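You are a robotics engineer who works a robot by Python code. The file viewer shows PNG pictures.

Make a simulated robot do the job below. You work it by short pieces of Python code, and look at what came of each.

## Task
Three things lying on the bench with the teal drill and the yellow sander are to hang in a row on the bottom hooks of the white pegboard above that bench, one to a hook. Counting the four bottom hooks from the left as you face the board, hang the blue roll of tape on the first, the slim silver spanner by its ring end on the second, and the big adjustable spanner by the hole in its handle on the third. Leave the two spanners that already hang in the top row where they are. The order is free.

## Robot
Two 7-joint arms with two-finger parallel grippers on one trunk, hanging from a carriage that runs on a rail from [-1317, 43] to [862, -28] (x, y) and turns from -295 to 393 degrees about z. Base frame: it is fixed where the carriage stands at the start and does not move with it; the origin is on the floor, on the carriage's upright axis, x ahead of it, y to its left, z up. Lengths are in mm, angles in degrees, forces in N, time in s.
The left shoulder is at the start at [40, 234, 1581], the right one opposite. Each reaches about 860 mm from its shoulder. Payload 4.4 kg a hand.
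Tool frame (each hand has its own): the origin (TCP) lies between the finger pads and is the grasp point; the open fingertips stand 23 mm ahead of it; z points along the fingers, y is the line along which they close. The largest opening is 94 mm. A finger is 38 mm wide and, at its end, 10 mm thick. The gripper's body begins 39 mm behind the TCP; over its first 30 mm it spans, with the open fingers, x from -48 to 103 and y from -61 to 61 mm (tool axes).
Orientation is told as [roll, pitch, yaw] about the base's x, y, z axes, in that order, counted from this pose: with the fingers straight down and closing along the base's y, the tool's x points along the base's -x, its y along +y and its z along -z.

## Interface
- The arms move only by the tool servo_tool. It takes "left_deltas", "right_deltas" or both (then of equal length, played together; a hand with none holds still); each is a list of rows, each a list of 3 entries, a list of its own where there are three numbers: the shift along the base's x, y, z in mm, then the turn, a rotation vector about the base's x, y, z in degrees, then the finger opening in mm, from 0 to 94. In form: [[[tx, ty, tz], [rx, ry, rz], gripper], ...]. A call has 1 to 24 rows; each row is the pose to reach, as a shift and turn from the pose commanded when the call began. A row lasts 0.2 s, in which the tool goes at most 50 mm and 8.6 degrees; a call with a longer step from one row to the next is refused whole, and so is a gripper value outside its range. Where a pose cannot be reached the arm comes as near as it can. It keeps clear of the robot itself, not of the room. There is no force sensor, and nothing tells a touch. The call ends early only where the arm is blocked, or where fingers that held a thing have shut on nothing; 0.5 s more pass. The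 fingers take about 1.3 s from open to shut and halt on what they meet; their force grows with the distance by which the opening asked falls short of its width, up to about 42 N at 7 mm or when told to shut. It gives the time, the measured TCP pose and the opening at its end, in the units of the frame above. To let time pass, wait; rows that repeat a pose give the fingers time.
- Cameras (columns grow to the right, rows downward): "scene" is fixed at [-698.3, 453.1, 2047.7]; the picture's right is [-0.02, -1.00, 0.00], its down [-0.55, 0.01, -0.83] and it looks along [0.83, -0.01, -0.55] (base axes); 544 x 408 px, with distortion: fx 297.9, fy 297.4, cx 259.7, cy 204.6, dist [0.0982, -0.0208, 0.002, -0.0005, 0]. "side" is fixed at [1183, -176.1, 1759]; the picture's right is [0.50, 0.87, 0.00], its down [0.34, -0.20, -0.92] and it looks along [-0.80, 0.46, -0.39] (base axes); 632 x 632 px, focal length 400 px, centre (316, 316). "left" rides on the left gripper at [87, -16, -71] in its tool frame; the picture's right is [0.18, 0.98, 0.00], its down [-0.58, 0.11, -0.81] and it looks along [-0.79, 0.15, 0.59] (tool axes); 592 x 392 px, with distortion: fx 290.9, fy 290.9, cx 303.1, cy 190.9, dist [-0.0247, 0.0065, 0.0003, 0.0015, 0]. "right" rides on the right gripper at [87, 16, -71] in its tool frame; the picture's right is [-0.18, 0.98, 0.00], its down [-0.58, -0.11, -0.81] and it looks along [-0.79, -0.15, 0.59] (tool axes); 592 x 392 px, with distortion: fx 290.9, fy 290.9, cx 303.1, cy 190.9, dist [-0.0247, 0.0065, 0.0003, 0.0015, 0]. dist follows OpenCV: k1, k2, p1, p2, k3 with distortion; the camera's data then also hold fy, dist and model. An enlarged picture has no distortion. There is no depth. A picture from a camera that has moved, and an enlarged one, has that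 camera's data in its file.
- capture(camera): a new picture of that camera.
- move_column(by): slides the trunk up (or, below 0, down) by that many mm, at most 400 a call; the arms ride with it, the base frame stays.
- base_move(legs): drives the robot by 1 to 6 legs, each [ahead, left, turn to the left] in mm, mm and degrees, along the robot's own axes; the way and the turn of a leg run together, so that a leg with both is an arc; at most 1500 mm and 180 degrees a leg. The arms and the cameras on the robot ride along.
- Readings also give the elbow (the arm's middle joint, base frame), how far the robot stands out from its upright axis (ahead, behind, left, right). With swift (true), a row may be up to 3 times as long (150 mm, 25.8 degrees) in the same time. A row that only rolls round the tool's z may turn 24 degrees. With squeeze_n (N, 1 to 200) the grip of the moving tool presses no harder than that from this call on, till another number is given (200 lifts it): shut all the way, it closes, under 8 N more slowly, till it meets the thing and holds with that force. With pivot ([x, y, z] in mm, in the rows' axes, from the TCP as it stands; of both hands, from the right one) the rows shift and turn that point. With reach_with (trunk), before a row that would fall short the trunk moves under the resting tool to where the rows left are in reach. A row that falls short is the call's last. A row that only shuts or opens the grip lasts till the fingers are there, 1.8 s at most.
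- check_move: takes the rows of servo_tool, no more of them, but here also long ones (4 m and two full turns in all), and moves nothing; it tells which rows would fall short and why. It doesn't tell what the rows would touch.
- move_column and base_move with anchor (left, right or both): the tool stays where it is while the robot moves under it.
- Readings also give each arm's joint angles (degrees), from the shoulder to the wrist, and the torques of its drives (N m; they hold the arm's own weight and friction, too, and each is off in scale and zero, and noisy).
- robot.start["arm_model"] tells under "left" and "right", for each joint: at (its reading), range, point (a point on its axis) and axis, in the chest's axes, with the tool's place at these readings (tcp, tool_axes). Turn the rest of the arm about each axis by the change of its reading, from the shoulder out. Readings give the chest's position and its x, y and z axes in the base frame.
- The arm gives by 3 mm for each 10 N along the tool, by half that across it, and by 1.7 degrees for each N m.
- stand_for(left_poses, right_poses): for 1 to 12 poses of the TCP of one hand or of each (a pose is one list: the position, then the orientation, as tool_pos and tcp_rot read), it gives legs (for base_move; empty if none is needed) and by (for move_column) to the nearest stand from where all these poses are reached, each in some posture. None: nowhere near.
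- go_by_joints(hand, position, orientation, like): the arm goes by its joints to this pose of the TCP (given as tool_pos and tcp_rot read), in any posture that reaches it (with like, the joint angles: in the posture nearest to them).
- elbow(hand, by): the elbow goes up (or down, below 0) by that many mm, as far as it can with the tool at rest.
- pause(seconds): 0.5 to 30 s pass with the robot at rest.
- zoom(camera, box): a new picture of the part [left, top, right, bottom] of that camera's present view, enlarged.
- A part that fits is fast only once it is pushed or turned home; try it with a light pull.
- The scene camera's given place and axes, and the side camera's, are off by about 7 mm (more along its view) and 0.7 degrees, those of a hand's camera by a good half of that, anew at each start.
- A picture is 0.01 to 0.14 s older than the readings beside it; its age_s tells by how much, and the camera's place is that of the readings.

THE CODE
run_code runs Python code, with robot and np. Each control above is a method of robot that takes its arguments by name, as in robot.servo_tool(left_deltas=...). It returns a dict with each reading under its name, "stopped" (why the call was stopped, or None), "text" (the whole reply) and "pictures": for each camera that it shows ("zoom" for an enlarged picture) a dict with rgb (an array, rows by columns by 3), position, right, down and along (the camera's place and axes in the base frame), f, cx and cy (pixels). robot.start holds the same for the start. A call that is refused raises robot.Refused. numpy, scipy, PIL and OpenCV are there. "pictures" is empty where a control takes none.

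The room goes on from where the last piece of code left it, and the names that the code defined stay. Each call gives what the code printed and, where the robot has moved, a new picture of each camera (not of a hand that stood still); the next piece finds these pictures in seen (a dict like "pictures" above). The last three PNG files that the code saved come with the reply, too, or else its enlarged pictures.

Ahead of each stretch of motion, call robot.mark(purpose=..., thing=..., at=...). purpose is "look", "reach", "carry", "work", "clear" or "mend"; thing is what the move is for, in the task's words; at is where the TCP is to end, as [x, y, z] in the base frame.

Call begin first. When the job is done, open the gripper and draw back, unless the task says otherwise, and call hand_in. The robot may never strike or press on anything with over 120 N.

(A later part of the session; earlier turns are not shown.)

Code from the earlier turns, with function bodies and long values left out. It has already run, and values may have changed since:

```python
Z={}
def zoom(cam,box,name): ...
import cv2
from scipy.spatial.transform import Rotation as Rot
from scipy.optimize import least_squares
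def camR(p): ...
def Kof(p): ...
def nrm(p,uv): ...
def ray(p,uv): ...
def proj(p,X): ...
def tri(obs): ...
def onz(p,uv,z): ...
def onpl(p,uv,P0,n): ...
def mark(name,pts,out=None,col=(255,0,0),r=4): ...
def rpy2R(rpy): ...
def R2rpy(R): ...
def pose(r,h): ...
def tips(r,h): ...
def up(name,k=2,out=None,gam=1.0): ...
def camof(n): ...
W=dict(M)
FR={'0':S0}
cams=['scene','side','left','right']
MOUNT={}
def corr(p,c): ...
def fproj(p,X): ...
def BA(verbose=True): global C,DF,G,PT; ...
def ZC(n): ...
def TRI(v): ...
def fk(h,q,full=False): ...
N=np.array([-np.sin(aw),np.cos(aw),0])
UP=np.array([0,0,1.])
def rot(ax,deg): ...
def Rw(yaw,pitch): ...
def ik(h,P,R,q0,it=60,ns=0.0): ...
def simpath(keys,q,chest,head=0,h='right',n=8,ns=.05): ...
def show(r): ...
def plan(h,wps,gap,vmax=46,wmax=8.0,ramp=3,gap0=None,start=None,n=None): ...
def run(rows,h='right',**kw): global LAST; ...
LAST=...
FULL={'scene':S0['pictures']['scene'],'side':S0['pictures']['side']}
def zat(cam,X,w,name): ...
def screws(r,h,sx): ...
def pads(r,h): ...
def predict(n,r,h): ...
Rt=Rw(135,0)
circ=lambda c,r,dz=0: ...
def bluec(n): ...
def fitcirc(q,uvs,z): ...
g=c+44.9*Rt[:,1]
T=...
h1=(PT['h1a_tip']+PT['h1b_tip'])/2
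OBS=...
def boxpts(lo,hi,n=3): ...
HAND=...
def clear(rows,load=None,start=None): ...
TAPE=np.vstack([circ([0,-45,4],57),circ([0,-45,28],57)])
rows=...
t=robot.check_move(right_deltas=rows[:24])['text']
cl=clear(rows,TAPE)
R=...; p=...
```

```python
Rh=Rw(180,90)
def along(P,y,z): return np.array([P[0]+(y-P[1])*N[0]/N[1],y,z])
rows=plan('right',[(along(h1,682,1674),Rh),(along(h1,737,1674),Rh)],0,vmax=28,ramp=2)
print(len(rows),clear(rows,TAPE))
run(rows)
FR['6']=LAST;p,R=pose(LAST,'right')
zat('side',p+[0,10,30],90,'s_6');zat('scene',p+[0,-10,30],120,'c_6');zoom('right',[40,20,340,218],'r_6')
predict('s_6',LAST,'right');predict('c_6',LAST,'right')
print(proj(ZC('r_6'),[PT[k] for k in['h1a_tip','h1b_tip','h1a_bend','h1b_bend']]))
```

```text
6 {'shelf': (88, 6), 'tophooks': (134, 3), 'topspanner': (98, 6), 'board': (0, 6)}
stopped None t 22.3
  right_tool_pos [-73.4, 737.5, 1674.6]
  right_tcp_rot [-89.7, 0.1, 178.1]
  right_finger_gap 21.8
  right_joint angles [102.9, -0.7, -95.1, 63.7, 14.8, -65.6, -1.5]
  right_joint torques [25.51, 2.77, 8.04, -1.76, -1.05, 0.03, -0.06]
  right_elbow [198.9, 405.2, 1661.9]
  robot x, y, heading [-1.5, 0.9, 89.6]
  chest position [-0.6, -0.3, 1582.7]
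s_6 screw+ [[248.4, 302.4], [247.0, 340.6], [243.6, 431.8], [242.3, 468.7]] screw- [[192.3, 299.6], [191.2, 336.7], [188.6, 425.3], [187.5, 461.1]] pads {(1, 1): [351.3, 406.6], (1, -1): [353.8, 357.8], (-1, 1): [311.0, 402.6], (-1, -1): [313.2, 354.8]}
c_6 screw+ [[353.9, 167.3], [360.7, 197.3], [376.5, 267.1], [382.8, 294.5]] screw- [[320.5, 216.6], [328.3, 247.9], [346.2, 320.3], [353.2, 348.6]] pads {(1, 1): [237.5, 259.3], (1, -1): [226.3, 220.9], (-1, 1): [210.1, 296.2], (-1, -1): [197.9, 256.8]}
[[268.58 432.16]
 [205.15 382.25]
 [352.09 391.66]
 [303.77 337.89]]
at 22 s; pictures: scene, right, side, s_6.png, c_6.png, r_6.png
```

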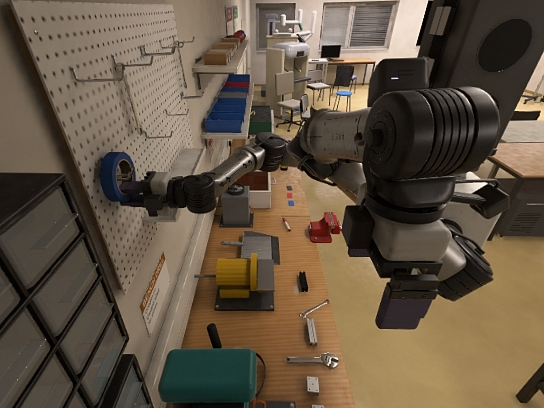

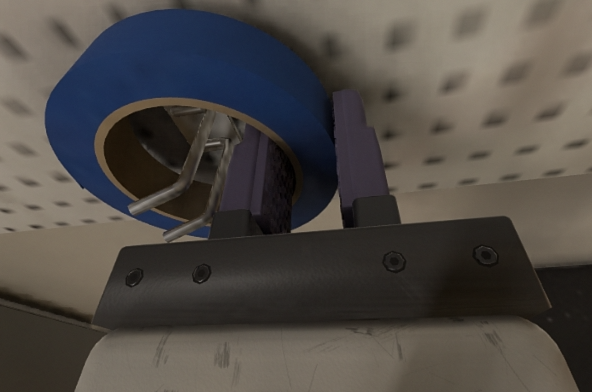

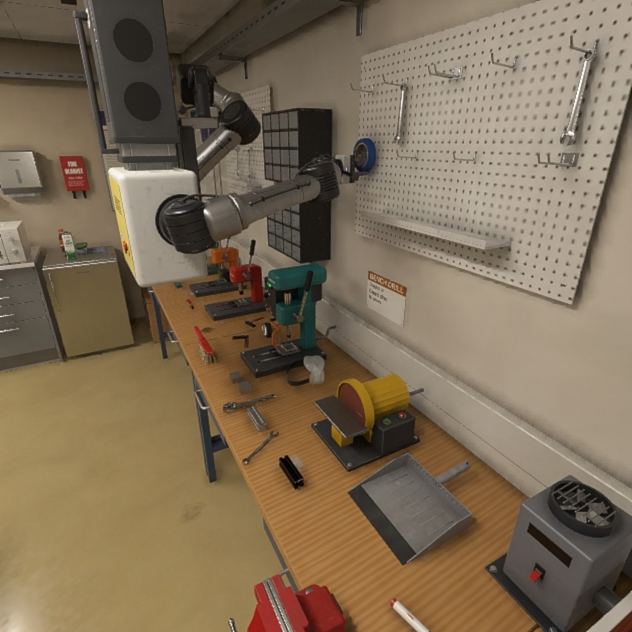

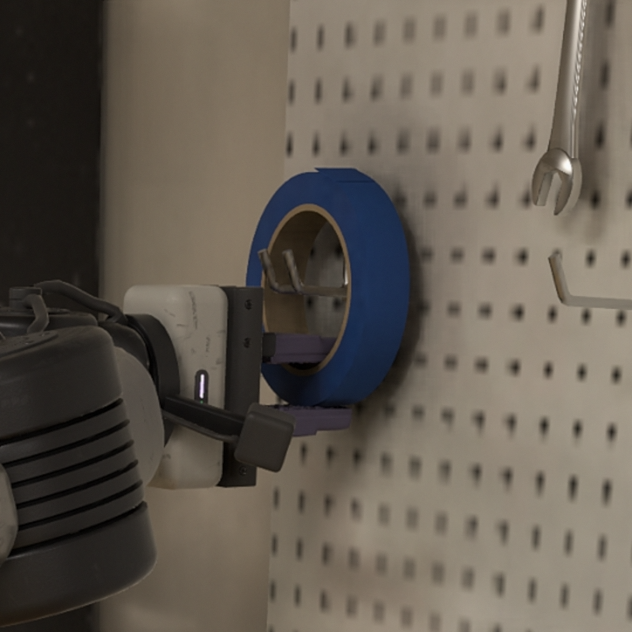

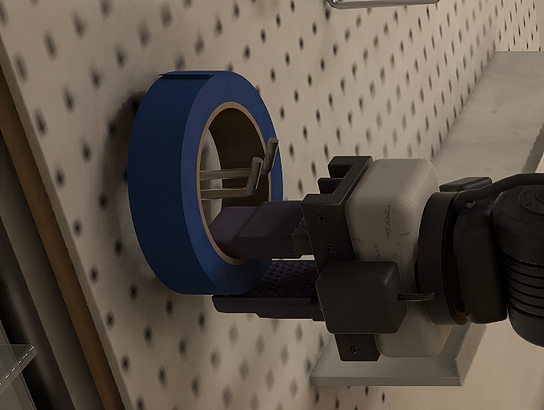

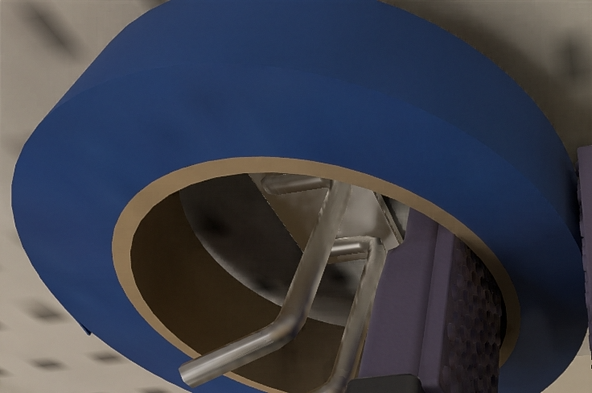

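```python
for n,f in[('r0_f','0'),('r_1','1'),('r_2','2'),('r_tape2','2'),('r_4','4'),('r_5','5'),('r_6','6')]:
    p,R=pose(FR[f],'right');q=Z[n];print(n,R.T@(q['position']-p),Rot.from_matrix((R.T@camR(q))@MOUNT['right'][1].T).as_rotvec(degrees=True))
r=robot.capture(camera='right');print(r['text']);print({k:v for k,v in r.items() if k not in('pictures','text')});q=r['pictures']['right'];print(q['position'],Z['r_6']['position'],LAST['pictures']['right']['position'] if 'right' in LAST['pictures'] else None)
zoom('right',[100,130,280,250],'r_6b');print(Z['r_6b']['position'])
```

```text
r0_f [ 85.17  15.7  -71.75] [-0.  0.  0.]
r_1 [ 86.94  14.14 -71.5 ] [-0.01  0.04 -0.06]
r_2 [ 85.8   14.98 -70.02] [ 0.1   0.05 -0.07]
r_tape2 [ 85.8   14.98 -70.02] [ 0.1   0.05 -0.07]
r_4 [ 88.15  16.21 -70.92] [ 0.08 -0.23 -0.02]
r_5 [ 85.8   15.83 -71.44] [-0.04 -0.13 -0.25]
r_6 [ 88.6   15.33 -71.52] [-0.07 -0.03  0.03]
taken
{'stopped': None, 'taken': ''}
[  12.8  663.  1659.8] [  12.8  663.  1659.8] None
[  12.8  663.  1659.8]
at 22 s; pictures: r_6b.png
```

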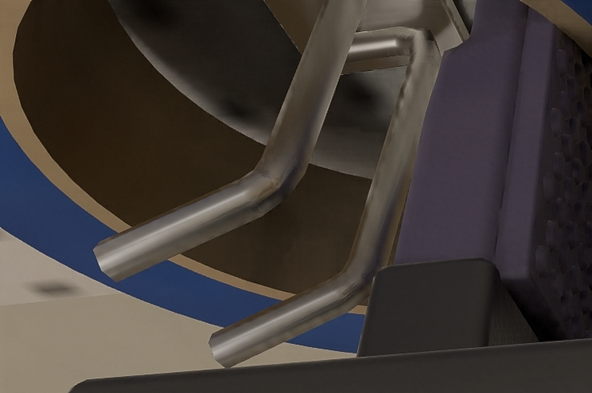

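```python
W['h1b_tip']=W['h1b_tip']+[('r_6b',(106,263)),('c_h1',(389,159))];W['h1a_tip']=W['h1a_tip']+[('r_6b',(219,351)),('c_h1',(355.5,199))]
W['h1b_bend']=W['h1b_bend']+[('r_6b',(274,187))];W['h1a_bend']=W['h1a_bend']+[('r_6b',(358,285))]
SIG={'r_6b':3.0}
for i,uv in [(0,(248,305)),(1,(246.5,343))]: T.append(('s_6','right','6','screw',(1,i),uv))
T+=[('c_6','right','6','screw',(-1,0),(321,218.5)),('c_6','right','6','screw',(-1,1),(329,250)),('c_6','right','6','screw',(-1,3),(354,350.5)),('c_5','right','5','screw',(-1,0),(380,201)),('c_5','right','5','screw',(-1,3),(394,310))]
PF={'r0_a':'0','r0_f':'0','l0_a':'0','l0_b':'0','l0_f':'0','r_1':'1','r_2':'2','r_tape2':'2','r_4':'4','r_5':'5','r_6':'6','r_6b':'6'}
def ortho(R): u,_,vt=np.linalg.svd(R);return u@vt
NOM={'left':(np.array([87,-16,-71.]),ortho(MOUNT['left'][1])),'right':(np.array([87,16,-71.]),ortho(sum(pose(FR[f],'right')[1].T@camR(Z[n]) for n,f in PF.items() if n[0]=='r')))}
def rv(v): return cv2.Rodrigues(np.radians(np.array(v,float)))[0]
def fused(h,f):
    p,R=pose(FR[f],h);ns=[n for n in PF if PF[n]==f and camof(n)==h]
    if not ns: return p,R
    q=Z[ns[0]];R2=ortho(camR(q))@NOM[h][1].T;p2=q['position']-R2@NOM[h][0]
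    return (p+p2)/2,ortho(R+R2)
def handcam(n,p,R,c):
    h=camof(n);q=dict(Z[n]);Rc=R@NOM[h][1];q['position']=p+R@NOM[h][0]+Rc@c[:3];q['right'],q['down'],q['along']=(Rc@rv(c[3:])).T;return q
def BA(verbose=True):
    global C,PT,G,DF
    names=list(W);used={n for k in names for n,_ in W[k]}|{t[0] for t in T}
    frs=sorted({(t[1],t[2]) for t in T}|{(camof(n),PF[n]) for n in used if n in PF});F0={f:fused(*f) for f in frs}
    x0=np.concatenate([C[c] for c in cams]+[G,np.zeros(6*len(frs))]+[tri([(corr(Z[n],C[camof(n)]),uv) for n,uv in W[k]])[0] for k in names])
    def res(x,lab=None):
        Cc={c:x[6*i:6*i+6] for i,c in enumerate(cams)};g=x[24:31];df={f:x[31+6*i:37+6*i] for i,f in enumerate(frs)};P=x[31+6*len(frs):].reshape(-1,3)
        TP={f:(F0[f][0]+d[:3],rv(d[3:])@F0[f][1]) for f,d in df.items()}
        base={c:corr(FULL[c],Cc[c]) for c in FULL};Q={}
        for n in used:
            if n in PF: Q[n]=handcam(n,*TP[(camof(n),PF[n])],Cc[camof(n)])
            else: Q[n]={**Z[n],**{k:base[camof(n)][k] for k in('position','right','down','along')}}
        out=[]
        for k,X in zip(names,P):
            for n,uv in W[k]:
                e=(fproj(Q[n],X)-uv)/SIG.get(n,1);out+=list(e)
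                if lab is not None: lab.append((k,n,e))
        for n,h,f,kind,s,uv in T:
            p,R=TP[(h,f)]
            if kind=='screw': t=[s[0]*g[0],[-g[2],-g[1],g[1],g[2]][s[1]],g[3]];sg=0.8
            else: t=[s[0]*g[4],s[1]*(FR[f][h+'_finger_gap']/2+g[5]),g[6]];sg=2
            e=(fproj(Q[n],p+R@t)-uv)/sg;out+=list(e)
            if lab is not None: lab.append((kind+str(s),n,e))
        for c in cams:
            a,b=(5,.5) if c in('scene','side') else (2.8,.28)
            out+=list(Cc[c][:3]/np.array([a,a,1.6*a]))+list(Cc[c][3:]/b)
        for d in df.values(): out+=list(d[:3]/.6)+list(d[3:]/.1)
        out+=[(g[6]-23)/.7,g[5]/1.]
        if lab is not None: return Cc,dict(zip(names,P)),g,df
        return np.array(out)
    s=least_squares(res,x0,loss='soft_l1',f_scale=1.5,x_scale='jac',max_nfev=25);lab=[]
    C,PT,G,DF=res(s.x,lab)
    print('cost',round(s.cost,1),'G',G)
    if verbose: [print(c,C[c]) for c in cams];print({k:v[:3] for k,v in DF.items()})
    for k,n,e in lab:
        if np.abs(e).max()>2: print('  big',k,n,e)
def tpose(f,h='right'):
    p,R=fused(h,f);d=DF.get((h,f),np.zeros(6));return p+d[:3],rv(d[3:])@R
def ZC(n): return handcam(n,*tpose(PF[n],camof(n)),C[camof(n)]) if n in PF else corr(Z[n],C[camof(n)])
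BA()
for k,v in PT.items(): print(k,v)
p,R=tpose('6');print(p)
P=np.array([R.T@(onpl(ZC('r_6'),uv,p+R[:,2]*4,R[:,2])-p) for uv in[(111,245),(265,157),(170,180),(400,186),(490,258),(520,325),(160,335)]])
print(least_squares(lambda x:np.linalg.norm(P[:,:2]-x[:2],axis=1)-x[2],[0,-45,40]).x)
```

```text
cost 28.6 G [ 26.38  21.64  39.44 -48.16  18.55   1.    23.  ]
scene [6.46 2.03 8.72 0.6  0.05 0.26]
side [  0.18   0.65 -10.36  -0.21   0.06   0.11]
left [-2.14  2.01 -0.71 -0.38 -0.2   0.  ]
right [-2.1   1.19  0.29 -0.31 -0.29 -0.25]
{('left', '0'): array([ 0.45, -0.31, -0.82]), ('right', '0'): array([ 0.21, -0.41,  0.81]), ('right', '1'): array([0.05, 0.03, 0.2 ]), ('right', '2'): array([-0.29, -0.03,  0.6 ]), ('right', '4'): array([-0.13,  0.65, -0.38]), ('right', '5'): array([0.19, 0.04, 0.3 ]), ('right', '6'): array([-0.58,  0.2 , -0.77])}
adj_hole [-13.59 323.1  867.55]
blk_c [-112.17  244.83  883.26]
slim_ring [261.73 107.52 868.79]
slim_13 [203.48 212.31 865.5 ]
tape_c [563.   177.55 883.54]
h1a_tip [ -84.61  721.53 1738.16]
h1b_tip [ -62.67  720.57 1738.25]
h1a_bend [ -84.4   729.73 1720.3 ]
h1b_bend [ -62.6   728.77 1720.25]
h1b_root [ -61.34  773.5  1717.97]
h2_tip [ 179.61  687.68 1740.1 ]
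h2_bend [ 180.36  696.27 1721.67]
h2_root [ 182.66  764.79 1717.64]
h3_tip [ 408.27  680.5  1739.75]
h3_bend [ 408.65  688.92 1721.9 ]
h3_root [ 411.66  757.96 1718.02]
sander_bolt [229.12 373.7  873.24]
drill_bolt [-179.76  328.19  889.85]
shelf_lip [ 563.12  661.53 1541.75]
shelf_back [ 566.13  758.71 1527.52]
mark_txt [851.25 237.15 876.55]
pan_c [753.69 304.6  860.43]
pan_c2 [511.33 312.8  859.94]
vise_bolt [708.12  82.22 879.94]
vise_knob [693.3  -84.15 906.75]
seam [976.02  70.08 857.3 ]
blue_c [1107.95  203.9   859.33]
h4a_tip [ 650.9   662.77 1740.48]
h4b_tip [ 673.13  661.85 1740.79]
wheel [1704.09  185.98  876.75]
adj_fix [-20.99 127.66 874.57]
adj_mov [-32.62 132.   873.14]
adj_w1 [ -5.35 173.36 873.77]
adj_w2 [-10.57 159.14 874.03]
green [431.8  510.56 974.69]
red [434.13 571.59 974.9 ]
panhole [643.37 638.14 915.7 ]
tape_c2 [585.35 224.75 883.58]
[ -73.18  737.42 1674.17]
[ -1.44 -45.83  41.54]
at 22 s; pictures: none, as the robot has not moved
```

```python
d=np.array([1,0,-33.5]);z3=[0,0,0]
run([[list(d*s),z3,0] for s in(.35,.75,.93,1)])
robot.mark(purpose='clear',thing='blue roll of tape',at=[-74,670,1640])
run([[z3,z3,40]])
p,R=pose(LAST,'right')
zat('side',p+[0,10,50],80,'s_7');zat('scene',p+[0,0,50],100,'c_7');
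```

```text
stopped None t 24.0
  right_tool_pos [-72.2, 737.3, 1641.7]
  right_tcp_rot [-89.7, 0.1, 178.1]
  right_finger_gap 21.7
  right_joint angles [100.1, -0.3, -96.0, 65.2, 11.6, -66.5, 1.0]
  right_joint torques [25.18, 1.33, 8.46, -2.18, -0.96, -0.06, -0.06]
  right_elbow [201.6, 409.0, 1644.9]
  robot x, y, heading [-1.5, 0.9, 89.6]
  chest position [-0.6, -0.3, 1582.7]
stopped None t 25.0
  right_tool_pos [-72.2, 737.3, 1641.6]
  right_tcp_rot [-89.7, 0.1, 178.1]
  right_finger_gap 39.7
  right_joint angles [100.1, -0.3, -96.0, 65.3, 11.6, -66.5, 1.0]
  right_joint torques [25.41, 1.48, 7.76, -1.77, -0.89, -0.02, -0.03]
  right_elbow [201.6, 409.0, 1644.9]
  robot x, y, heading [-1.5, 0.9, 89.6]
  chest position [-0.6, -0.3, 1582.7]
at 25 s; pictures: scene, right, side, s_7.png, c_7.png
```

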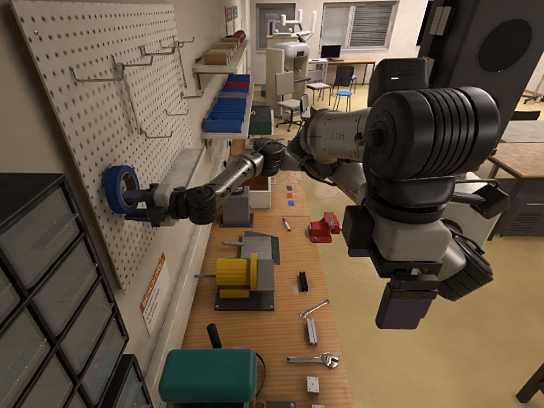

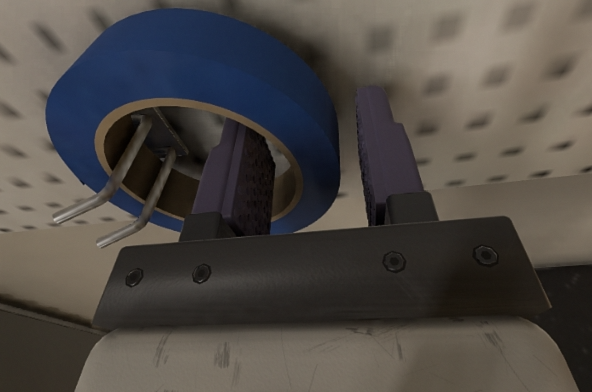

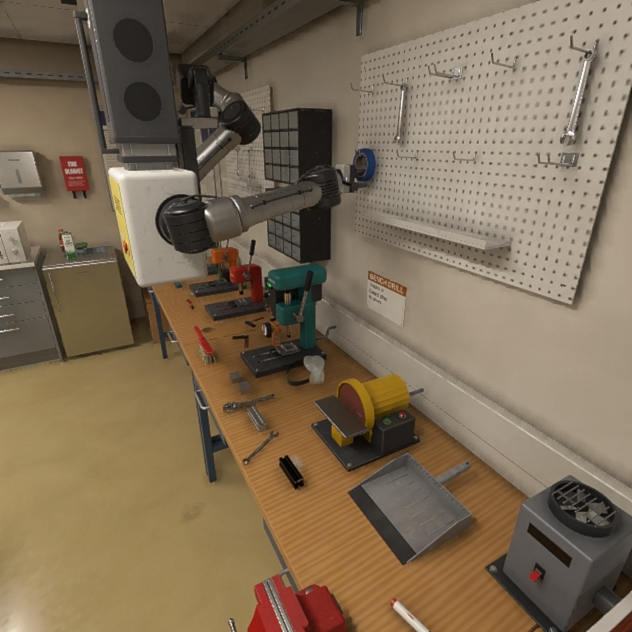

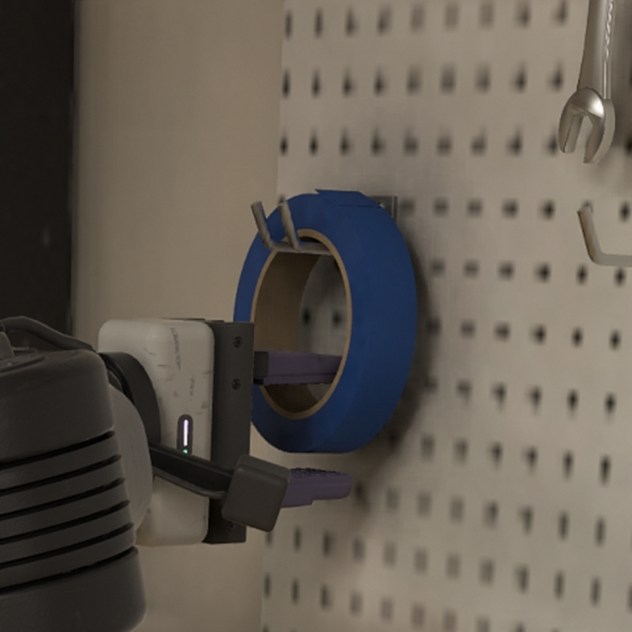

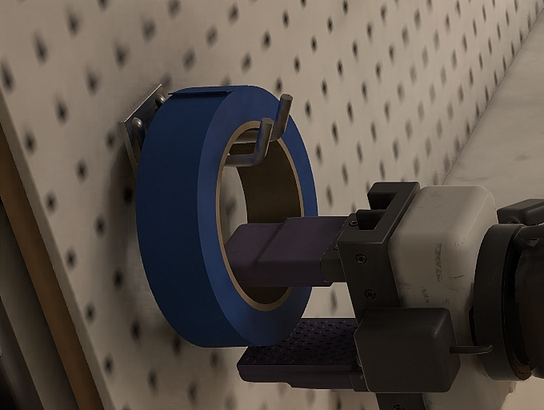

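```python
p,R=pose(LAST,'right')
e=PT['slim_ring']-PT['slim_13'];e[2]=0;e/=np.linalg.norm(e);ys=np.degrees(np.arctan2(e[1],e[0]))%360-180+2
gs=PT['slim_ring']-42*e;print(ys,gs)
rows=plan('right',[(p-N*60,R),(p-N*105+[10,0,-25],Rw(177,85)),([135,440,1300],Rw(146,35)),([gs[0]-6,gs[1]+25,1000],Rw(ys,2)),([gs[0],gs[1],945],Rw(ys,0))],40,vmax=49.5,ramp=2)
t=robot.check_move(right_deltas=rows[:24])['text'];cl=clear(rows);print(len(rows),t,cl);print(np.array([r[0] for r in rows[:4]]))
if t=='every row is in reach' and len(rows)<=24:
    run(rows[:2])
    robot.mark(purpose='reach',thing='slim silver spanner',at=[round(gs[0]),round(gs[1]),884])
    b=rows[1];rest=[[list(np.array(r[0])-b[0]),list((Rot.from_rotvec(r[1],degrees=True)*Rot.from_rotvec(b[1],degrees=True).inv()).as_rotvec(degrees=True)),32] for r in rows[2:]]
    run(rest)
    FR['8']=LAST;p,R=pose(LAST,'right')
    zat('side',p+[0,0,-30],100,'s_8');zat('scene',p+[0,20,-30],70,'c_8');zoom('right',[0,0,592,392],'r_8');PF['r_8']='8';up('r_8',2)
    predict('s_8',LAST,'right');predict('c_8',LAST,'right')
```

```text
121.06824382540862 [241.32 144.23 868.79]
22 every row is in reach {'sander': (127, 18), 'sander_top': (100, 16), 'shelf': (59, 1), 'topspanner': (135, 1), 'board': (25, 1)}
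[[  -1.61  -24.16    0.  ]
 [  -1.3   -72.21   -2.56]
 [   8.36 -110.61  -29.99]
 [  25.41 -141.49  -63.03]]
stopped None t 26.0
  right_tool_pos [-71.9, 665.2, 1640.1]
  right_tcp_rot [-88.7, -0.6, 177.9]
  right_finger_gap 39.7
  right_joint angles [102.1, 4.6, -95.8, 84.2, 13.3, -80.2, 3.9]
  right_joint torques [22.53, 1.24, 8.37, -2.53, -1.05, -0.16, 0.01]
  right_elbow [234.3, 403.1, 1656.3]
  robot x, y, heading [-1.5, 0.9, 89.6]
  chest position [0.1, 0.3, 1580.9]
stopped None t 30.9
  right_tool_pos [243.7, 144.9, 942.6]
  right_tcp_rot [0.0, 0.1, 119.1]
  right_finger_gap 32.4
  right_joint angles [23.5, 46.8, -105.0, 102.4, 15.4, -53.4, 61.7]
  right_joint torques [5.98, 8.22, 2.34, 5.67, 0.05, -0.08, -0.07]
  right_elbow [489.5, 139.8, 1320.1]
  robot x, y, heading [-1.5, 0.9, 89.6]
  chest position [0.1, 0.3, 1581.0]
s_8 screw+ [[336.5, 247.5], [306.3, 234.6], [234.7, 204.0], [205.9, 191.7]] screw- [[405.6, 185.2], [376.0, 173.1], [305.7, 144.6], [277.4, 133.2]] pads {(1, 1): [263.2, 316.8], (1, -1): [318.8, 341.9], (-1, 1): [311.7, 273.1], (-1, -1): [366.6, 297.0]}
c_8 screw+ [[309.3, 55.6], [329.0, 75.1], [378.3, 123.8], [399.3, 144.5]] screw- [[239.6, 89.8], [258.9, 109.9], [307.4, 160.2], [328.1, 181.7]] pads {(1, 1): [348.5, 206.4], (1, -1): [310.7, 167.1], (-1, 1): [299.9, 232.2], (-1, -1): [262.6, 192.0]}
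at 31 s; pictures: scene, right, side, s_8.png, c_8.png, r_8.png
```

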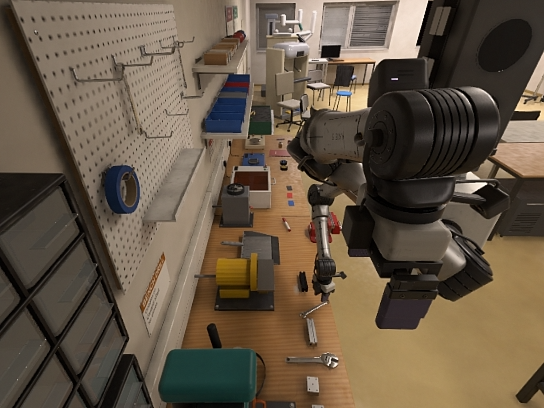

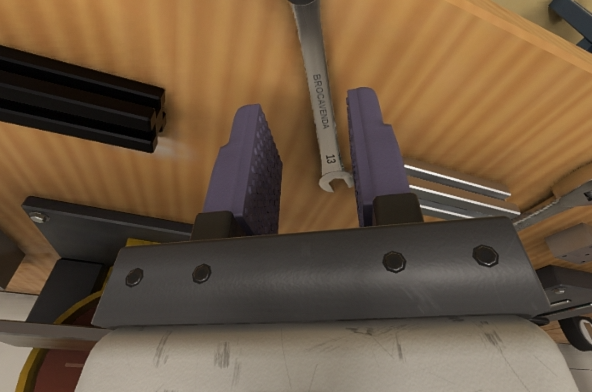

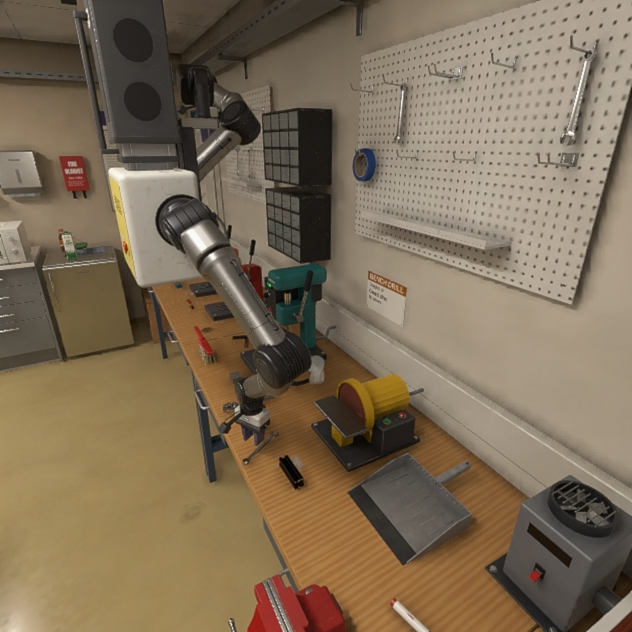

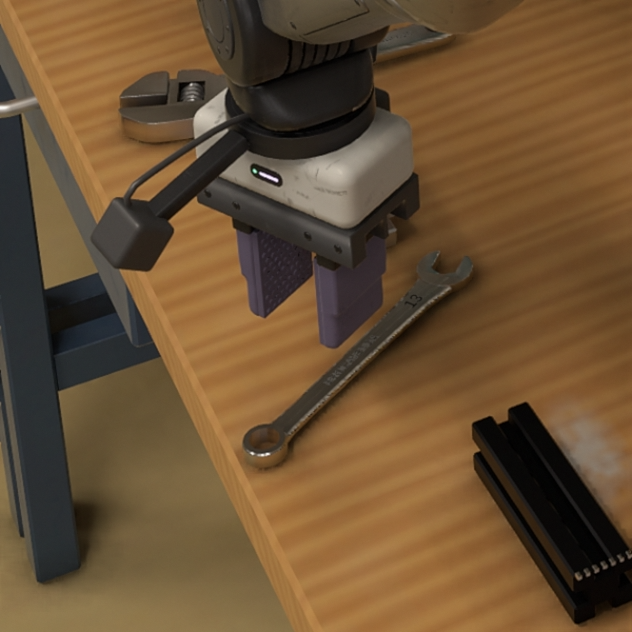

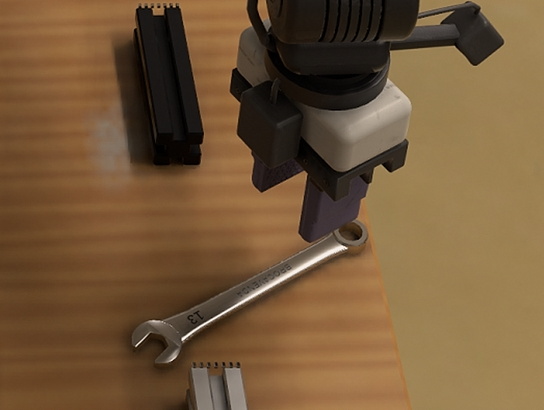

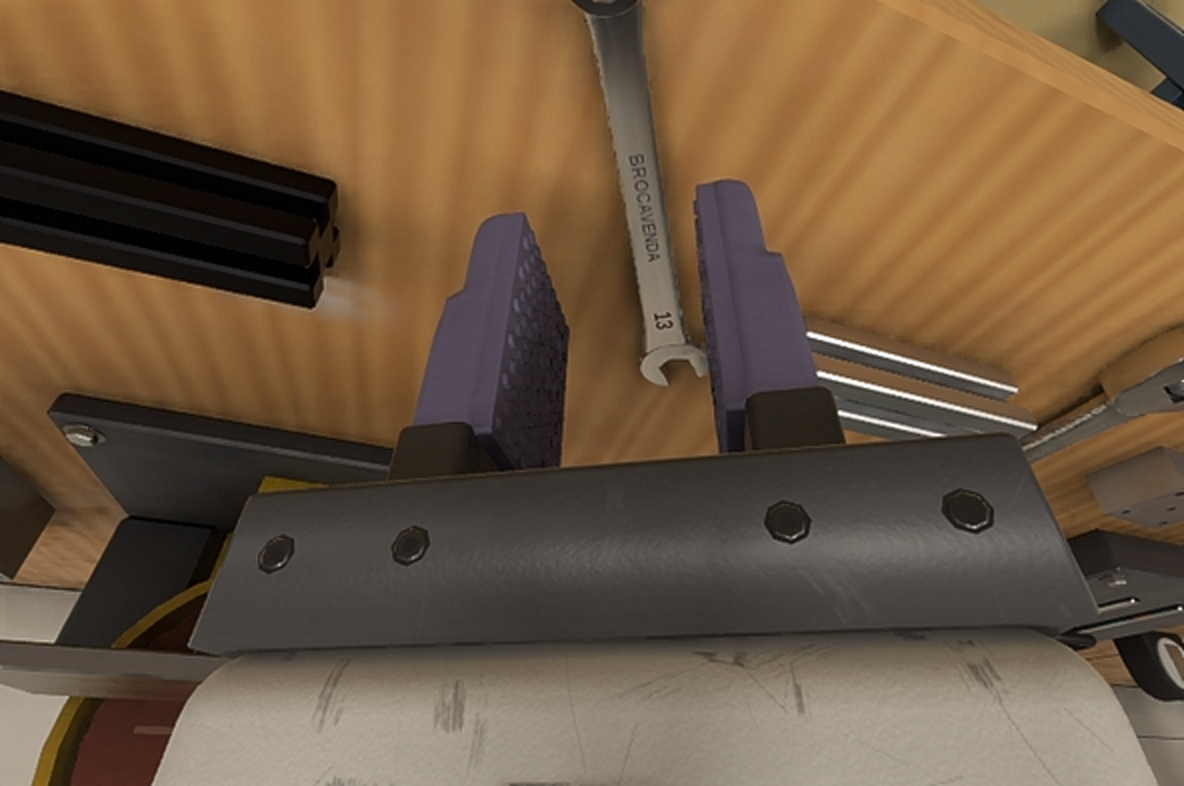

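```python
for i,uv in [(0,(338,248.5)),(1,(308,235.5)),(3,(207.5,192.5))]: T.append(('s_8','right','8','screw',(1,i),uv))
T+=[('s_8','right','8','pad',(1,1),(264,318)),('s_8','right','8','pad',(1,-1),(320,343)),('c_8','right','8','pad',(-1,1),(298.5,232.5)),('c_8','right','8','pad',(-1,-1),(261.5,192.5))]
W['slim_13']=W['slim_13']+[('r_8',(663/2,321/2)),('s_8',(412.5,300)),('c_8',(195.5,317.5))]
W['slim_ring']=W['slim_ring']+[('s_8',(263.5,438.5)),('c_8',(350.5,232))]
W['sander_b2']=[('r_8',(83/2,437/2)),('s_2',(573,93)),('s_4',(452,18))]
BA()
for k in['slim_13','slim_ring','pan_c2','sander_bolt','sander_b2','adj_hole']:print(k,PT[k])
print(tpose('8')[0])
zat('side',PT['slim_ring'],39,'s_ring');zat('scene',PT['slim_ring']-e*10,33,'c_ring');zat('side',PT['slim_13'],39,'s_open');
```

```text
cost 30.4 G [ 26.37  21.64  39.45 -48.18  18.57   1.    22.98]
scene [6.45 2.07 8.78 0.6  0.05 0.25]
side [  0.18   0.56 -10.36  -0.21   0.06   0.11]
left [-2.14  2.03 -0.72 -0.38 -0.2  -0.  ]
right [-2.12  1.21  0.28 -0.32 -0.28 -0.26]
{('left', '0'): array([ 0.43, -0.32, -0.83]), ('right', '0'): array([ 0.21, -0.42,  0.82]), ('right', '1'): array([0.07, 0.  , 0.22]), ('right', '2'): array([-0.26, -0.04,  0.63]), ('right', '4'): array([-0.09,  0.62, -0.34]), ('right', '5'): array([0.19, 0.04, 0.29]), ('right', '6'): array([-0.56,  0.19, -0.78]), ('right', '8'): array([-0.09,  0.08, -0.06])}
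slim_13 [203.39 212.2  865.35]
slim_ring [261.34 107.67 868.36]
pan_c2 [511.39 312.76 860.02]
sander_bolt [229.19 373.65 873.3 ]
sander_b2 [441.14 369.39 876.2 ]
adj_hole [-13.51 323.06 867.59]
[244.08 145.5  942.06]
at 31 s; pictures: s_ring.png, c_ring.png, s_open.png
```

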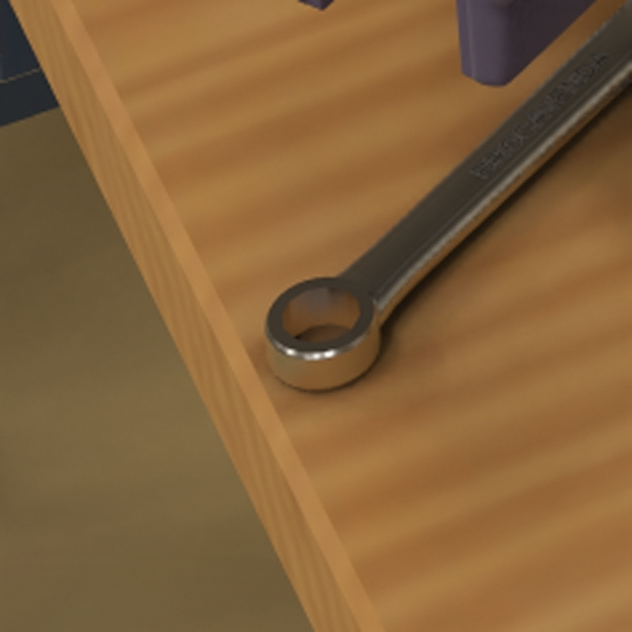

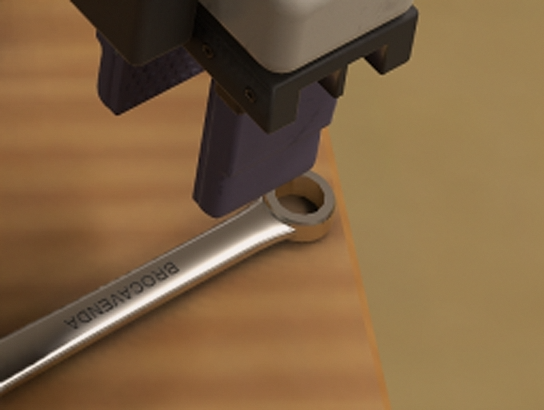

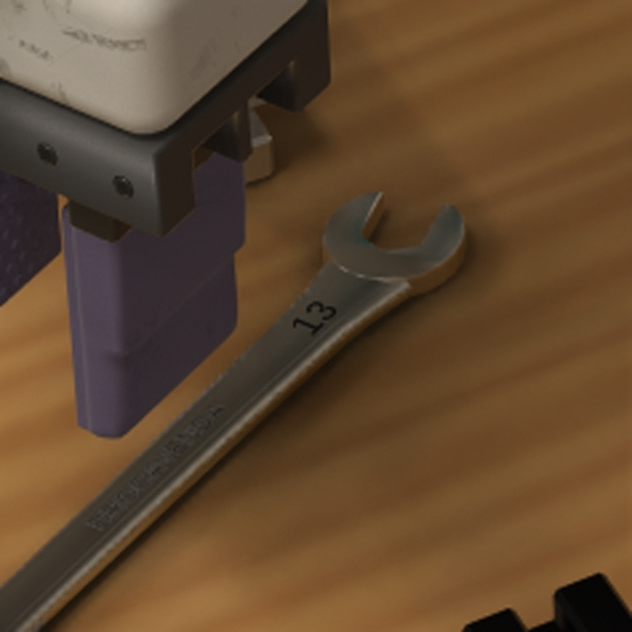

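```python
e=PT['slim_ring']-PT['slim_13'];e[2]=0;e/=np.linalg.norm(e);ys=np.degrees(np.arctan2(e[1],e[0]))%360-180+2
gs=PT['slim_ring']-42*e
rows=plan('right',[([gs[0],gs[1],883.6],Rw(ys,0))],28,vmax=24,ramp=3,start=tpose('8'))
run(rows)
FR['9']=LAST;zoom('right',[150,0,480,218],'r_9');PF['r_9']='9';up('r_9',2);p,R=tpose('9');print(p,gs)
zat('side',p+[0,0,0],50,'s_9');zat('scene',p+[0,0,0],40,'c_9')
predict('s_9',LAST,'right');predict('c_9',LAST,'right');print(proj(ZC('r_9'),[PT['slim_ring'],PT['slim_13']])*2)
```

```text
stopped None t 32.4
  right_tool_pos [239.1, 145.1, 886.0]
  right_tcp_rot [0.0, 0.1, 119.1]
  right_finger_gap 27.6
  right_joint angles [21.2, 40.3, -105.2, 88.9, 15.4, -46.4, 61.6]
  right_joint torques [5.64, 7.69, 1.66, 4.93, 0.05, -0.1, -0.01]
  right_elbow [453.8, 138.6, 1291.4]
  robot x, y, heading [-1.5, 0.9, 89.6]
  chest position [1.4, 0.0, 1581.2]
[239.51 145.53 885.77] [240.97 144.4  868.36]
s_9 screw+ [[364.7, 284.0], [305.6, 257.5], [165.3, 194.7], [109.0, 169.5]] screw- [[499.8, 156.0], [441.7, 131.3], [303.9, 72.6], [248.5, 49.0]] pads {(1, 1): [228.4, 414.6], (1, -1): [322.1, 458.7], (-1, 1): [323.1, 324.8], (-1, -1): [415.7, 366.9]}
c_9 screw+ [[268.0, 7.5], [301.6, 42.0], [386.0, 128.6], [421.9, 165.4]] screw- [[147.9, 68.2], [181.0, 103.9], [264.0, 193.3], [299.3, 231.3]] pads {(1, 1): [330.7, 262.3], (1, -1): [275.0, 202.4], (-1, 1): [247.0, 307.8], (-1, -1): [192.0, 246.5]}
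[[484.78 153.17]
 [641.35 801.94]]
at 32 s; pictures: scene, right, side, r_9.png, s_9.png, c_9.png
```

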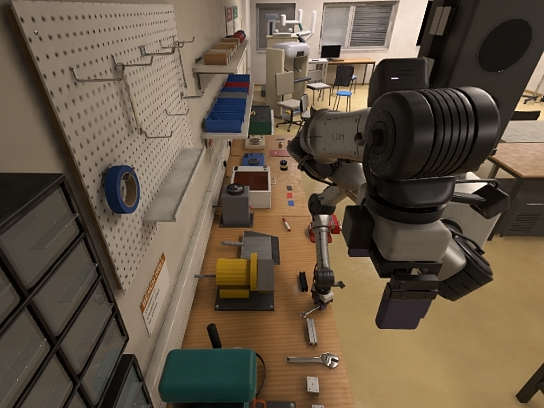

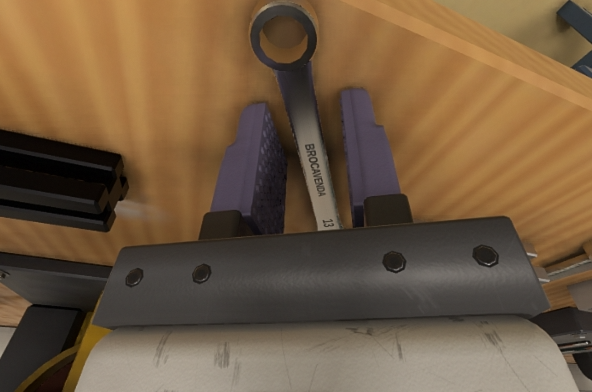

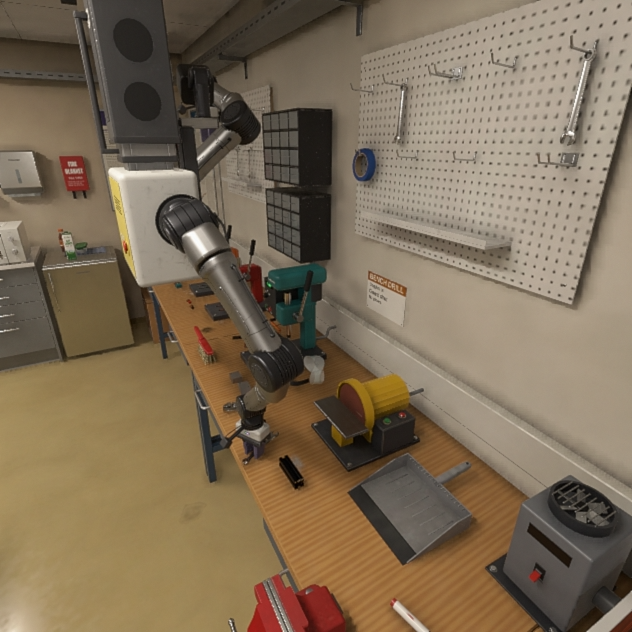

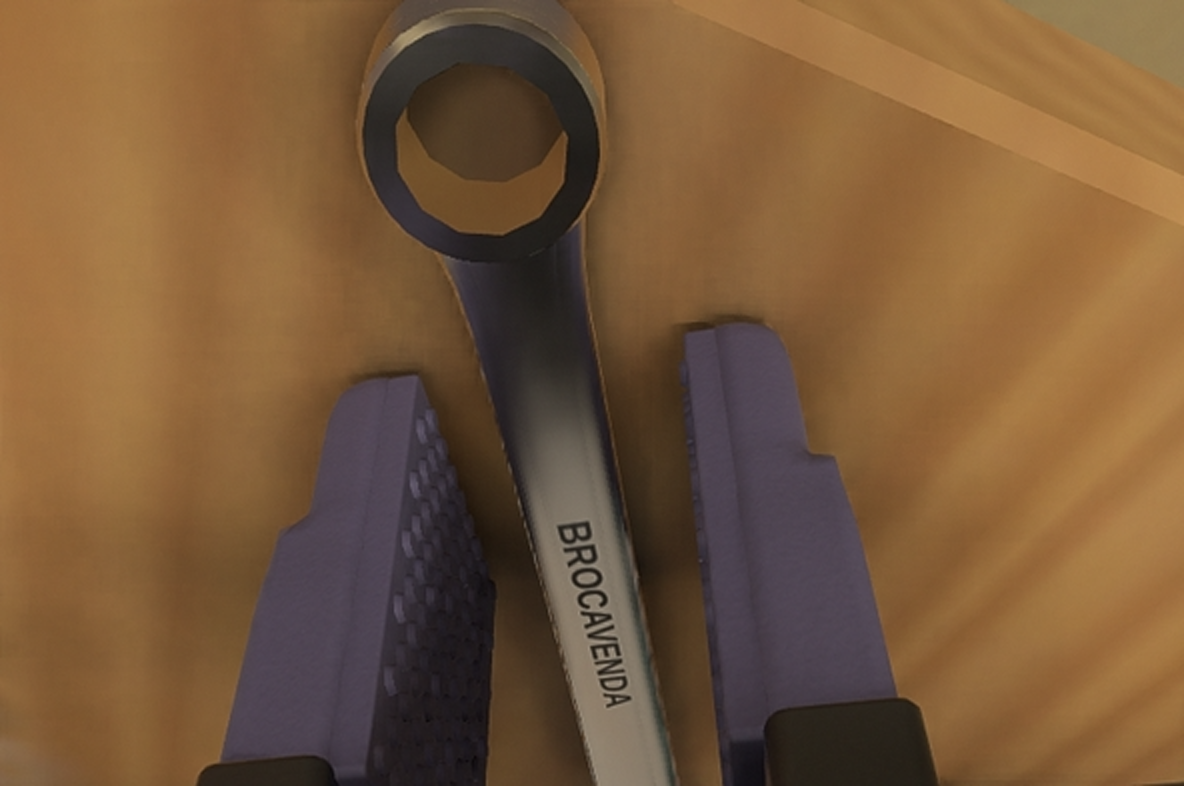

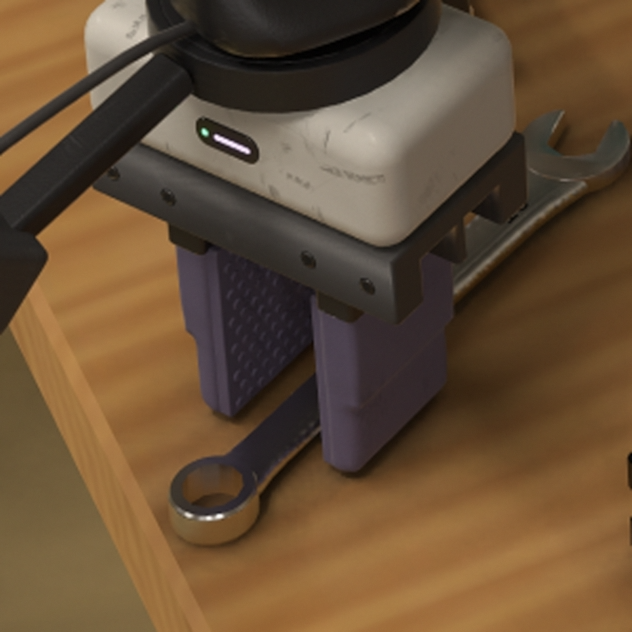

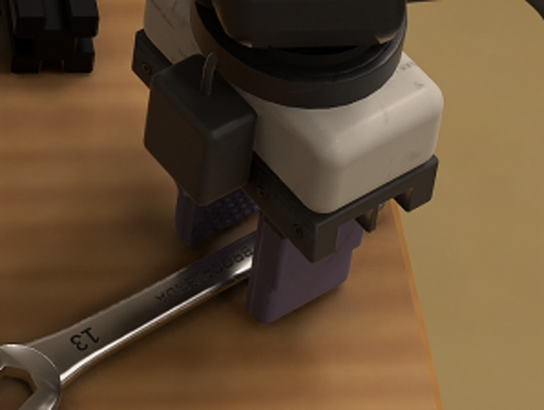

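```python
for i,uv in [(0,(367.5,286.5)),(1,(308.5,260)),(2,(168.5,197.5))]: T.append(('s_9','right','9','screw',(1,i),uv))
T+=[('s_9','right','9','pad',(1,1),(230,418)),('s_9','right','9','pad',(1,-1),(323,461)),('c_9','right','9','pad',(-1,1),(245,311)),('c_9','right','9','pad',(-1,-1),(190,247)),('c_9','right','9','screw',(-1,2),(262,193)),('c_9','right','9','screw',(-1,3),(297.5,231))]
T+=[('r_9','right','9','pad',(1,1),(686/2,333/2)),('r_9','right','9','pad',(1,-1),(420/2,375/2))]
W['slim_ring']=W['slim_ring']+[('r_9',(482/2,150/2))]
BA(False);p,R=tpose('9');print(p,R.T@(PT['slim_ring']-p),R.T@(PT['slim_13']-p))
d=[0,0,round(883.2-p[2],1)];print(d)
run([[d,z3,28],[d,z3,0]],squeeze_n=200)
FR['10']=LAST;zoom('right',[150,0,480,218],'r_10');PF['r_10']='10';up('r_10',2)
zat('side',p,50,'s_10');
```

```text
cost 33.7 G [ 26.31  21.62  39.43 -48.17  18.62   0.98  22.99]
[239.57 145.61 885.51] [44.05 -0.82 17.01] [-75.77  -0.72  19.95]
[0, 0, np.float64(-2.3)]
stopped None t 33.4
  right_tool_pos [239.2, 142.6, 883.8]
  right_tcp_rot [0.0, 0.1, 119.1]
  right_finger_gap 12.2
  right_joint angles [21.0, 40.2, -105.2, 88.5, 15.3, -46.1, 61.6]
  right_joint torques [5.74, 6.87, 1.59, 5.06, 0.15, 0.0, -0.04]
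  right_elbow [451.3, 136.9, 1294.5]
  robot x, y, heading [-1.5, 0.9, 89.6]
  chest position [1.3, 0.0, 1581.2]
at 33 s; pictures: scene, right, side, r_10.png, s_10.png
```

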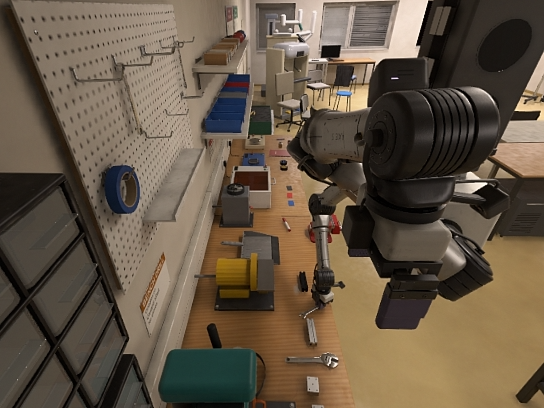

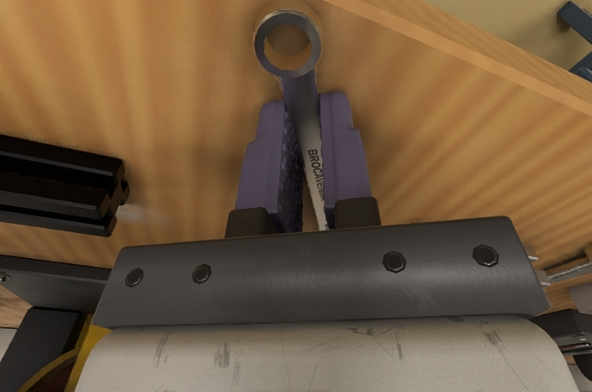

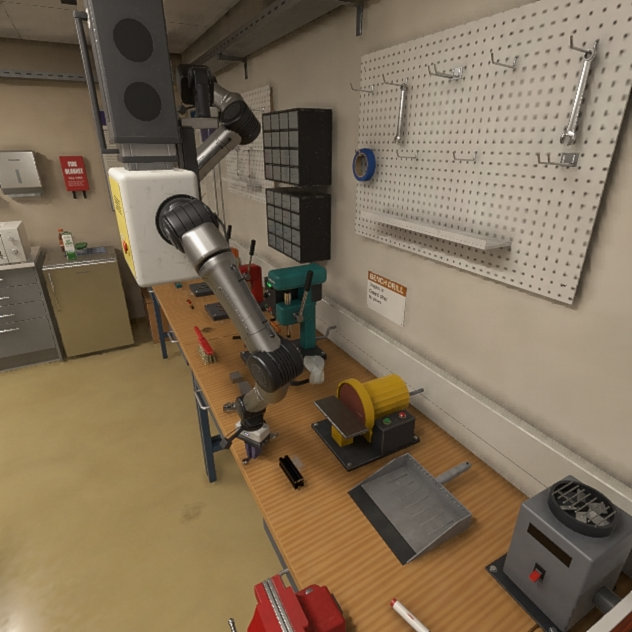

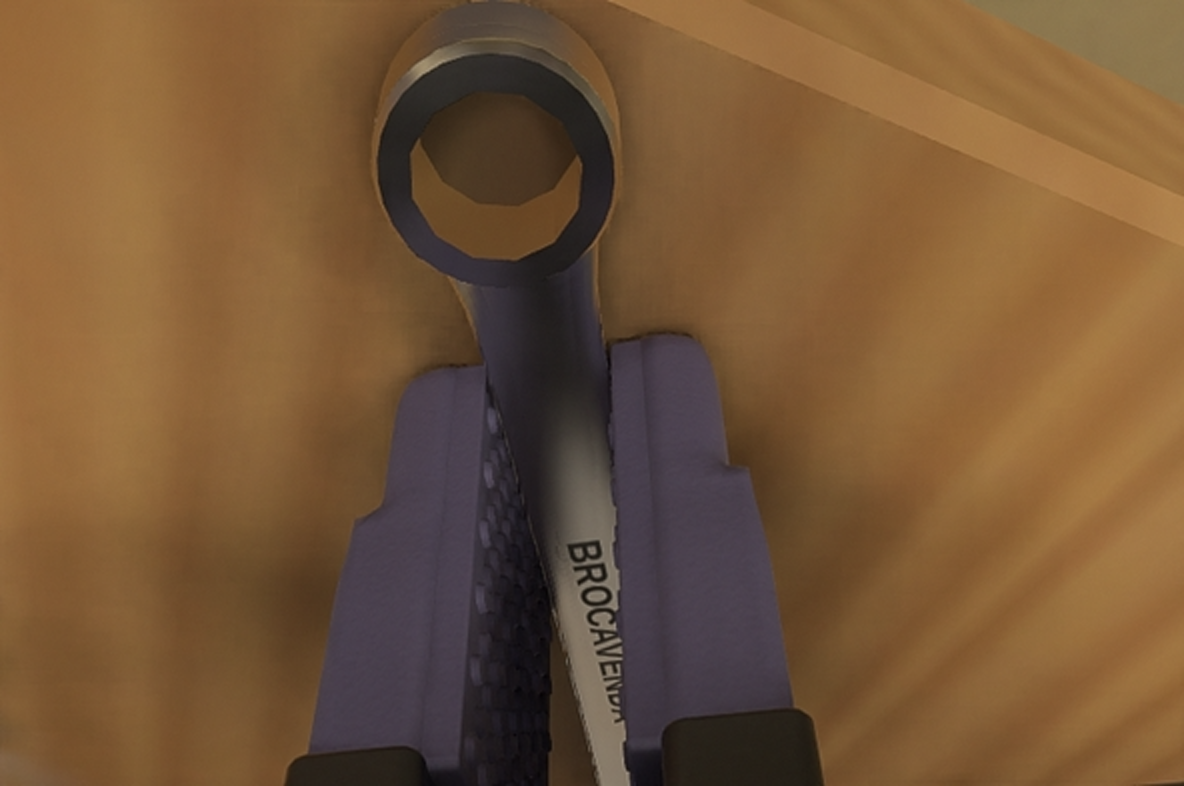

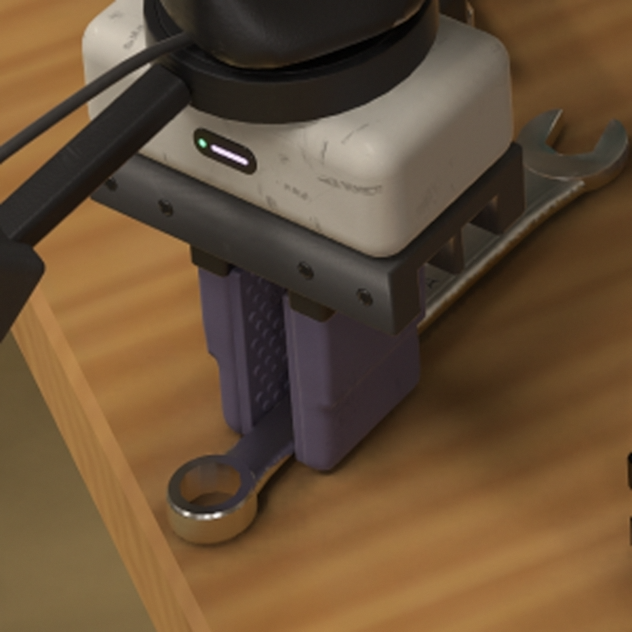

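```python
def TC(n): return handcam(n,np.zeros(3),np.eye(3),C['right'])
def toolcirc(n,uvs,z,k=2):
    return fitcirc(TC(n),[(u/k-(k-1)/(2*k),v/k-(k-1)/(2*k)) for u,v in uvs],z)
print(toolcirc('r_10',[(478,91),(521,96),(558,118),(581,155),(581,201),(557,241),(515,260),(470,258),(431,234),(412,195),(414,149),(439,109)],15.4))
print(toolcirc('r_10',[(420,142),(438,180),(470,202),(513,205),(552,187),(577,155)],24.4))
H=np.array([42.0,0,19.9])
SL=boxpts([-125,-14,16],[53,14,25])
tip=PT['h2_tip'];td=-N*np.cos(np.radians(65))+UP*np.sin(np.radians(65))
Ra=Rw(270,35);pa=tip+td*24-Ra@H
p,R=tpose('10')
rows=plan('right',[(p+[0,8,60],Rw(ys+2,1)),([222,430,1300],Rw(200,15)),(pa+[4,-55,-25],Rw(266,34)),(pa,Ra)],0,vmax=49.5,wmax=8.5,ramp=2,start=(p,R))
t=robot.check_move(right_deltas=rows[:24])['text'];cl=clear(rows,SL);print(len(rows),t,cl,pa)
print(np.array([p+r[0]+rv(r[1])@R@H-tip for r in rows[-5:]]))
```

```text
(array([42.  , -0.03,  7.51]), np.float64(0.20060083559926856))
(array([42.37, -0.16,  7.52]), np.float64(0.1456878661400669))
23 every row is in reach {'sander': (100, 4), 'sander_top': (91, 8), 'shelf': (104, 17), 'tophooks': (9, 23), 'topspanner': (64, 23), 'board': (68, 23)} [ 177.65  631.69 1754.06]
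[[  29.82 -118.26  -95.81]
 [  19.48  -97.71  -50.01]
 [   8.91  -71.85  -11.33]
 [   2.11  -32.62   13.47]
 [  -0.35  -10.14   21.75]]
at 33 s; pictures: scene, side
```

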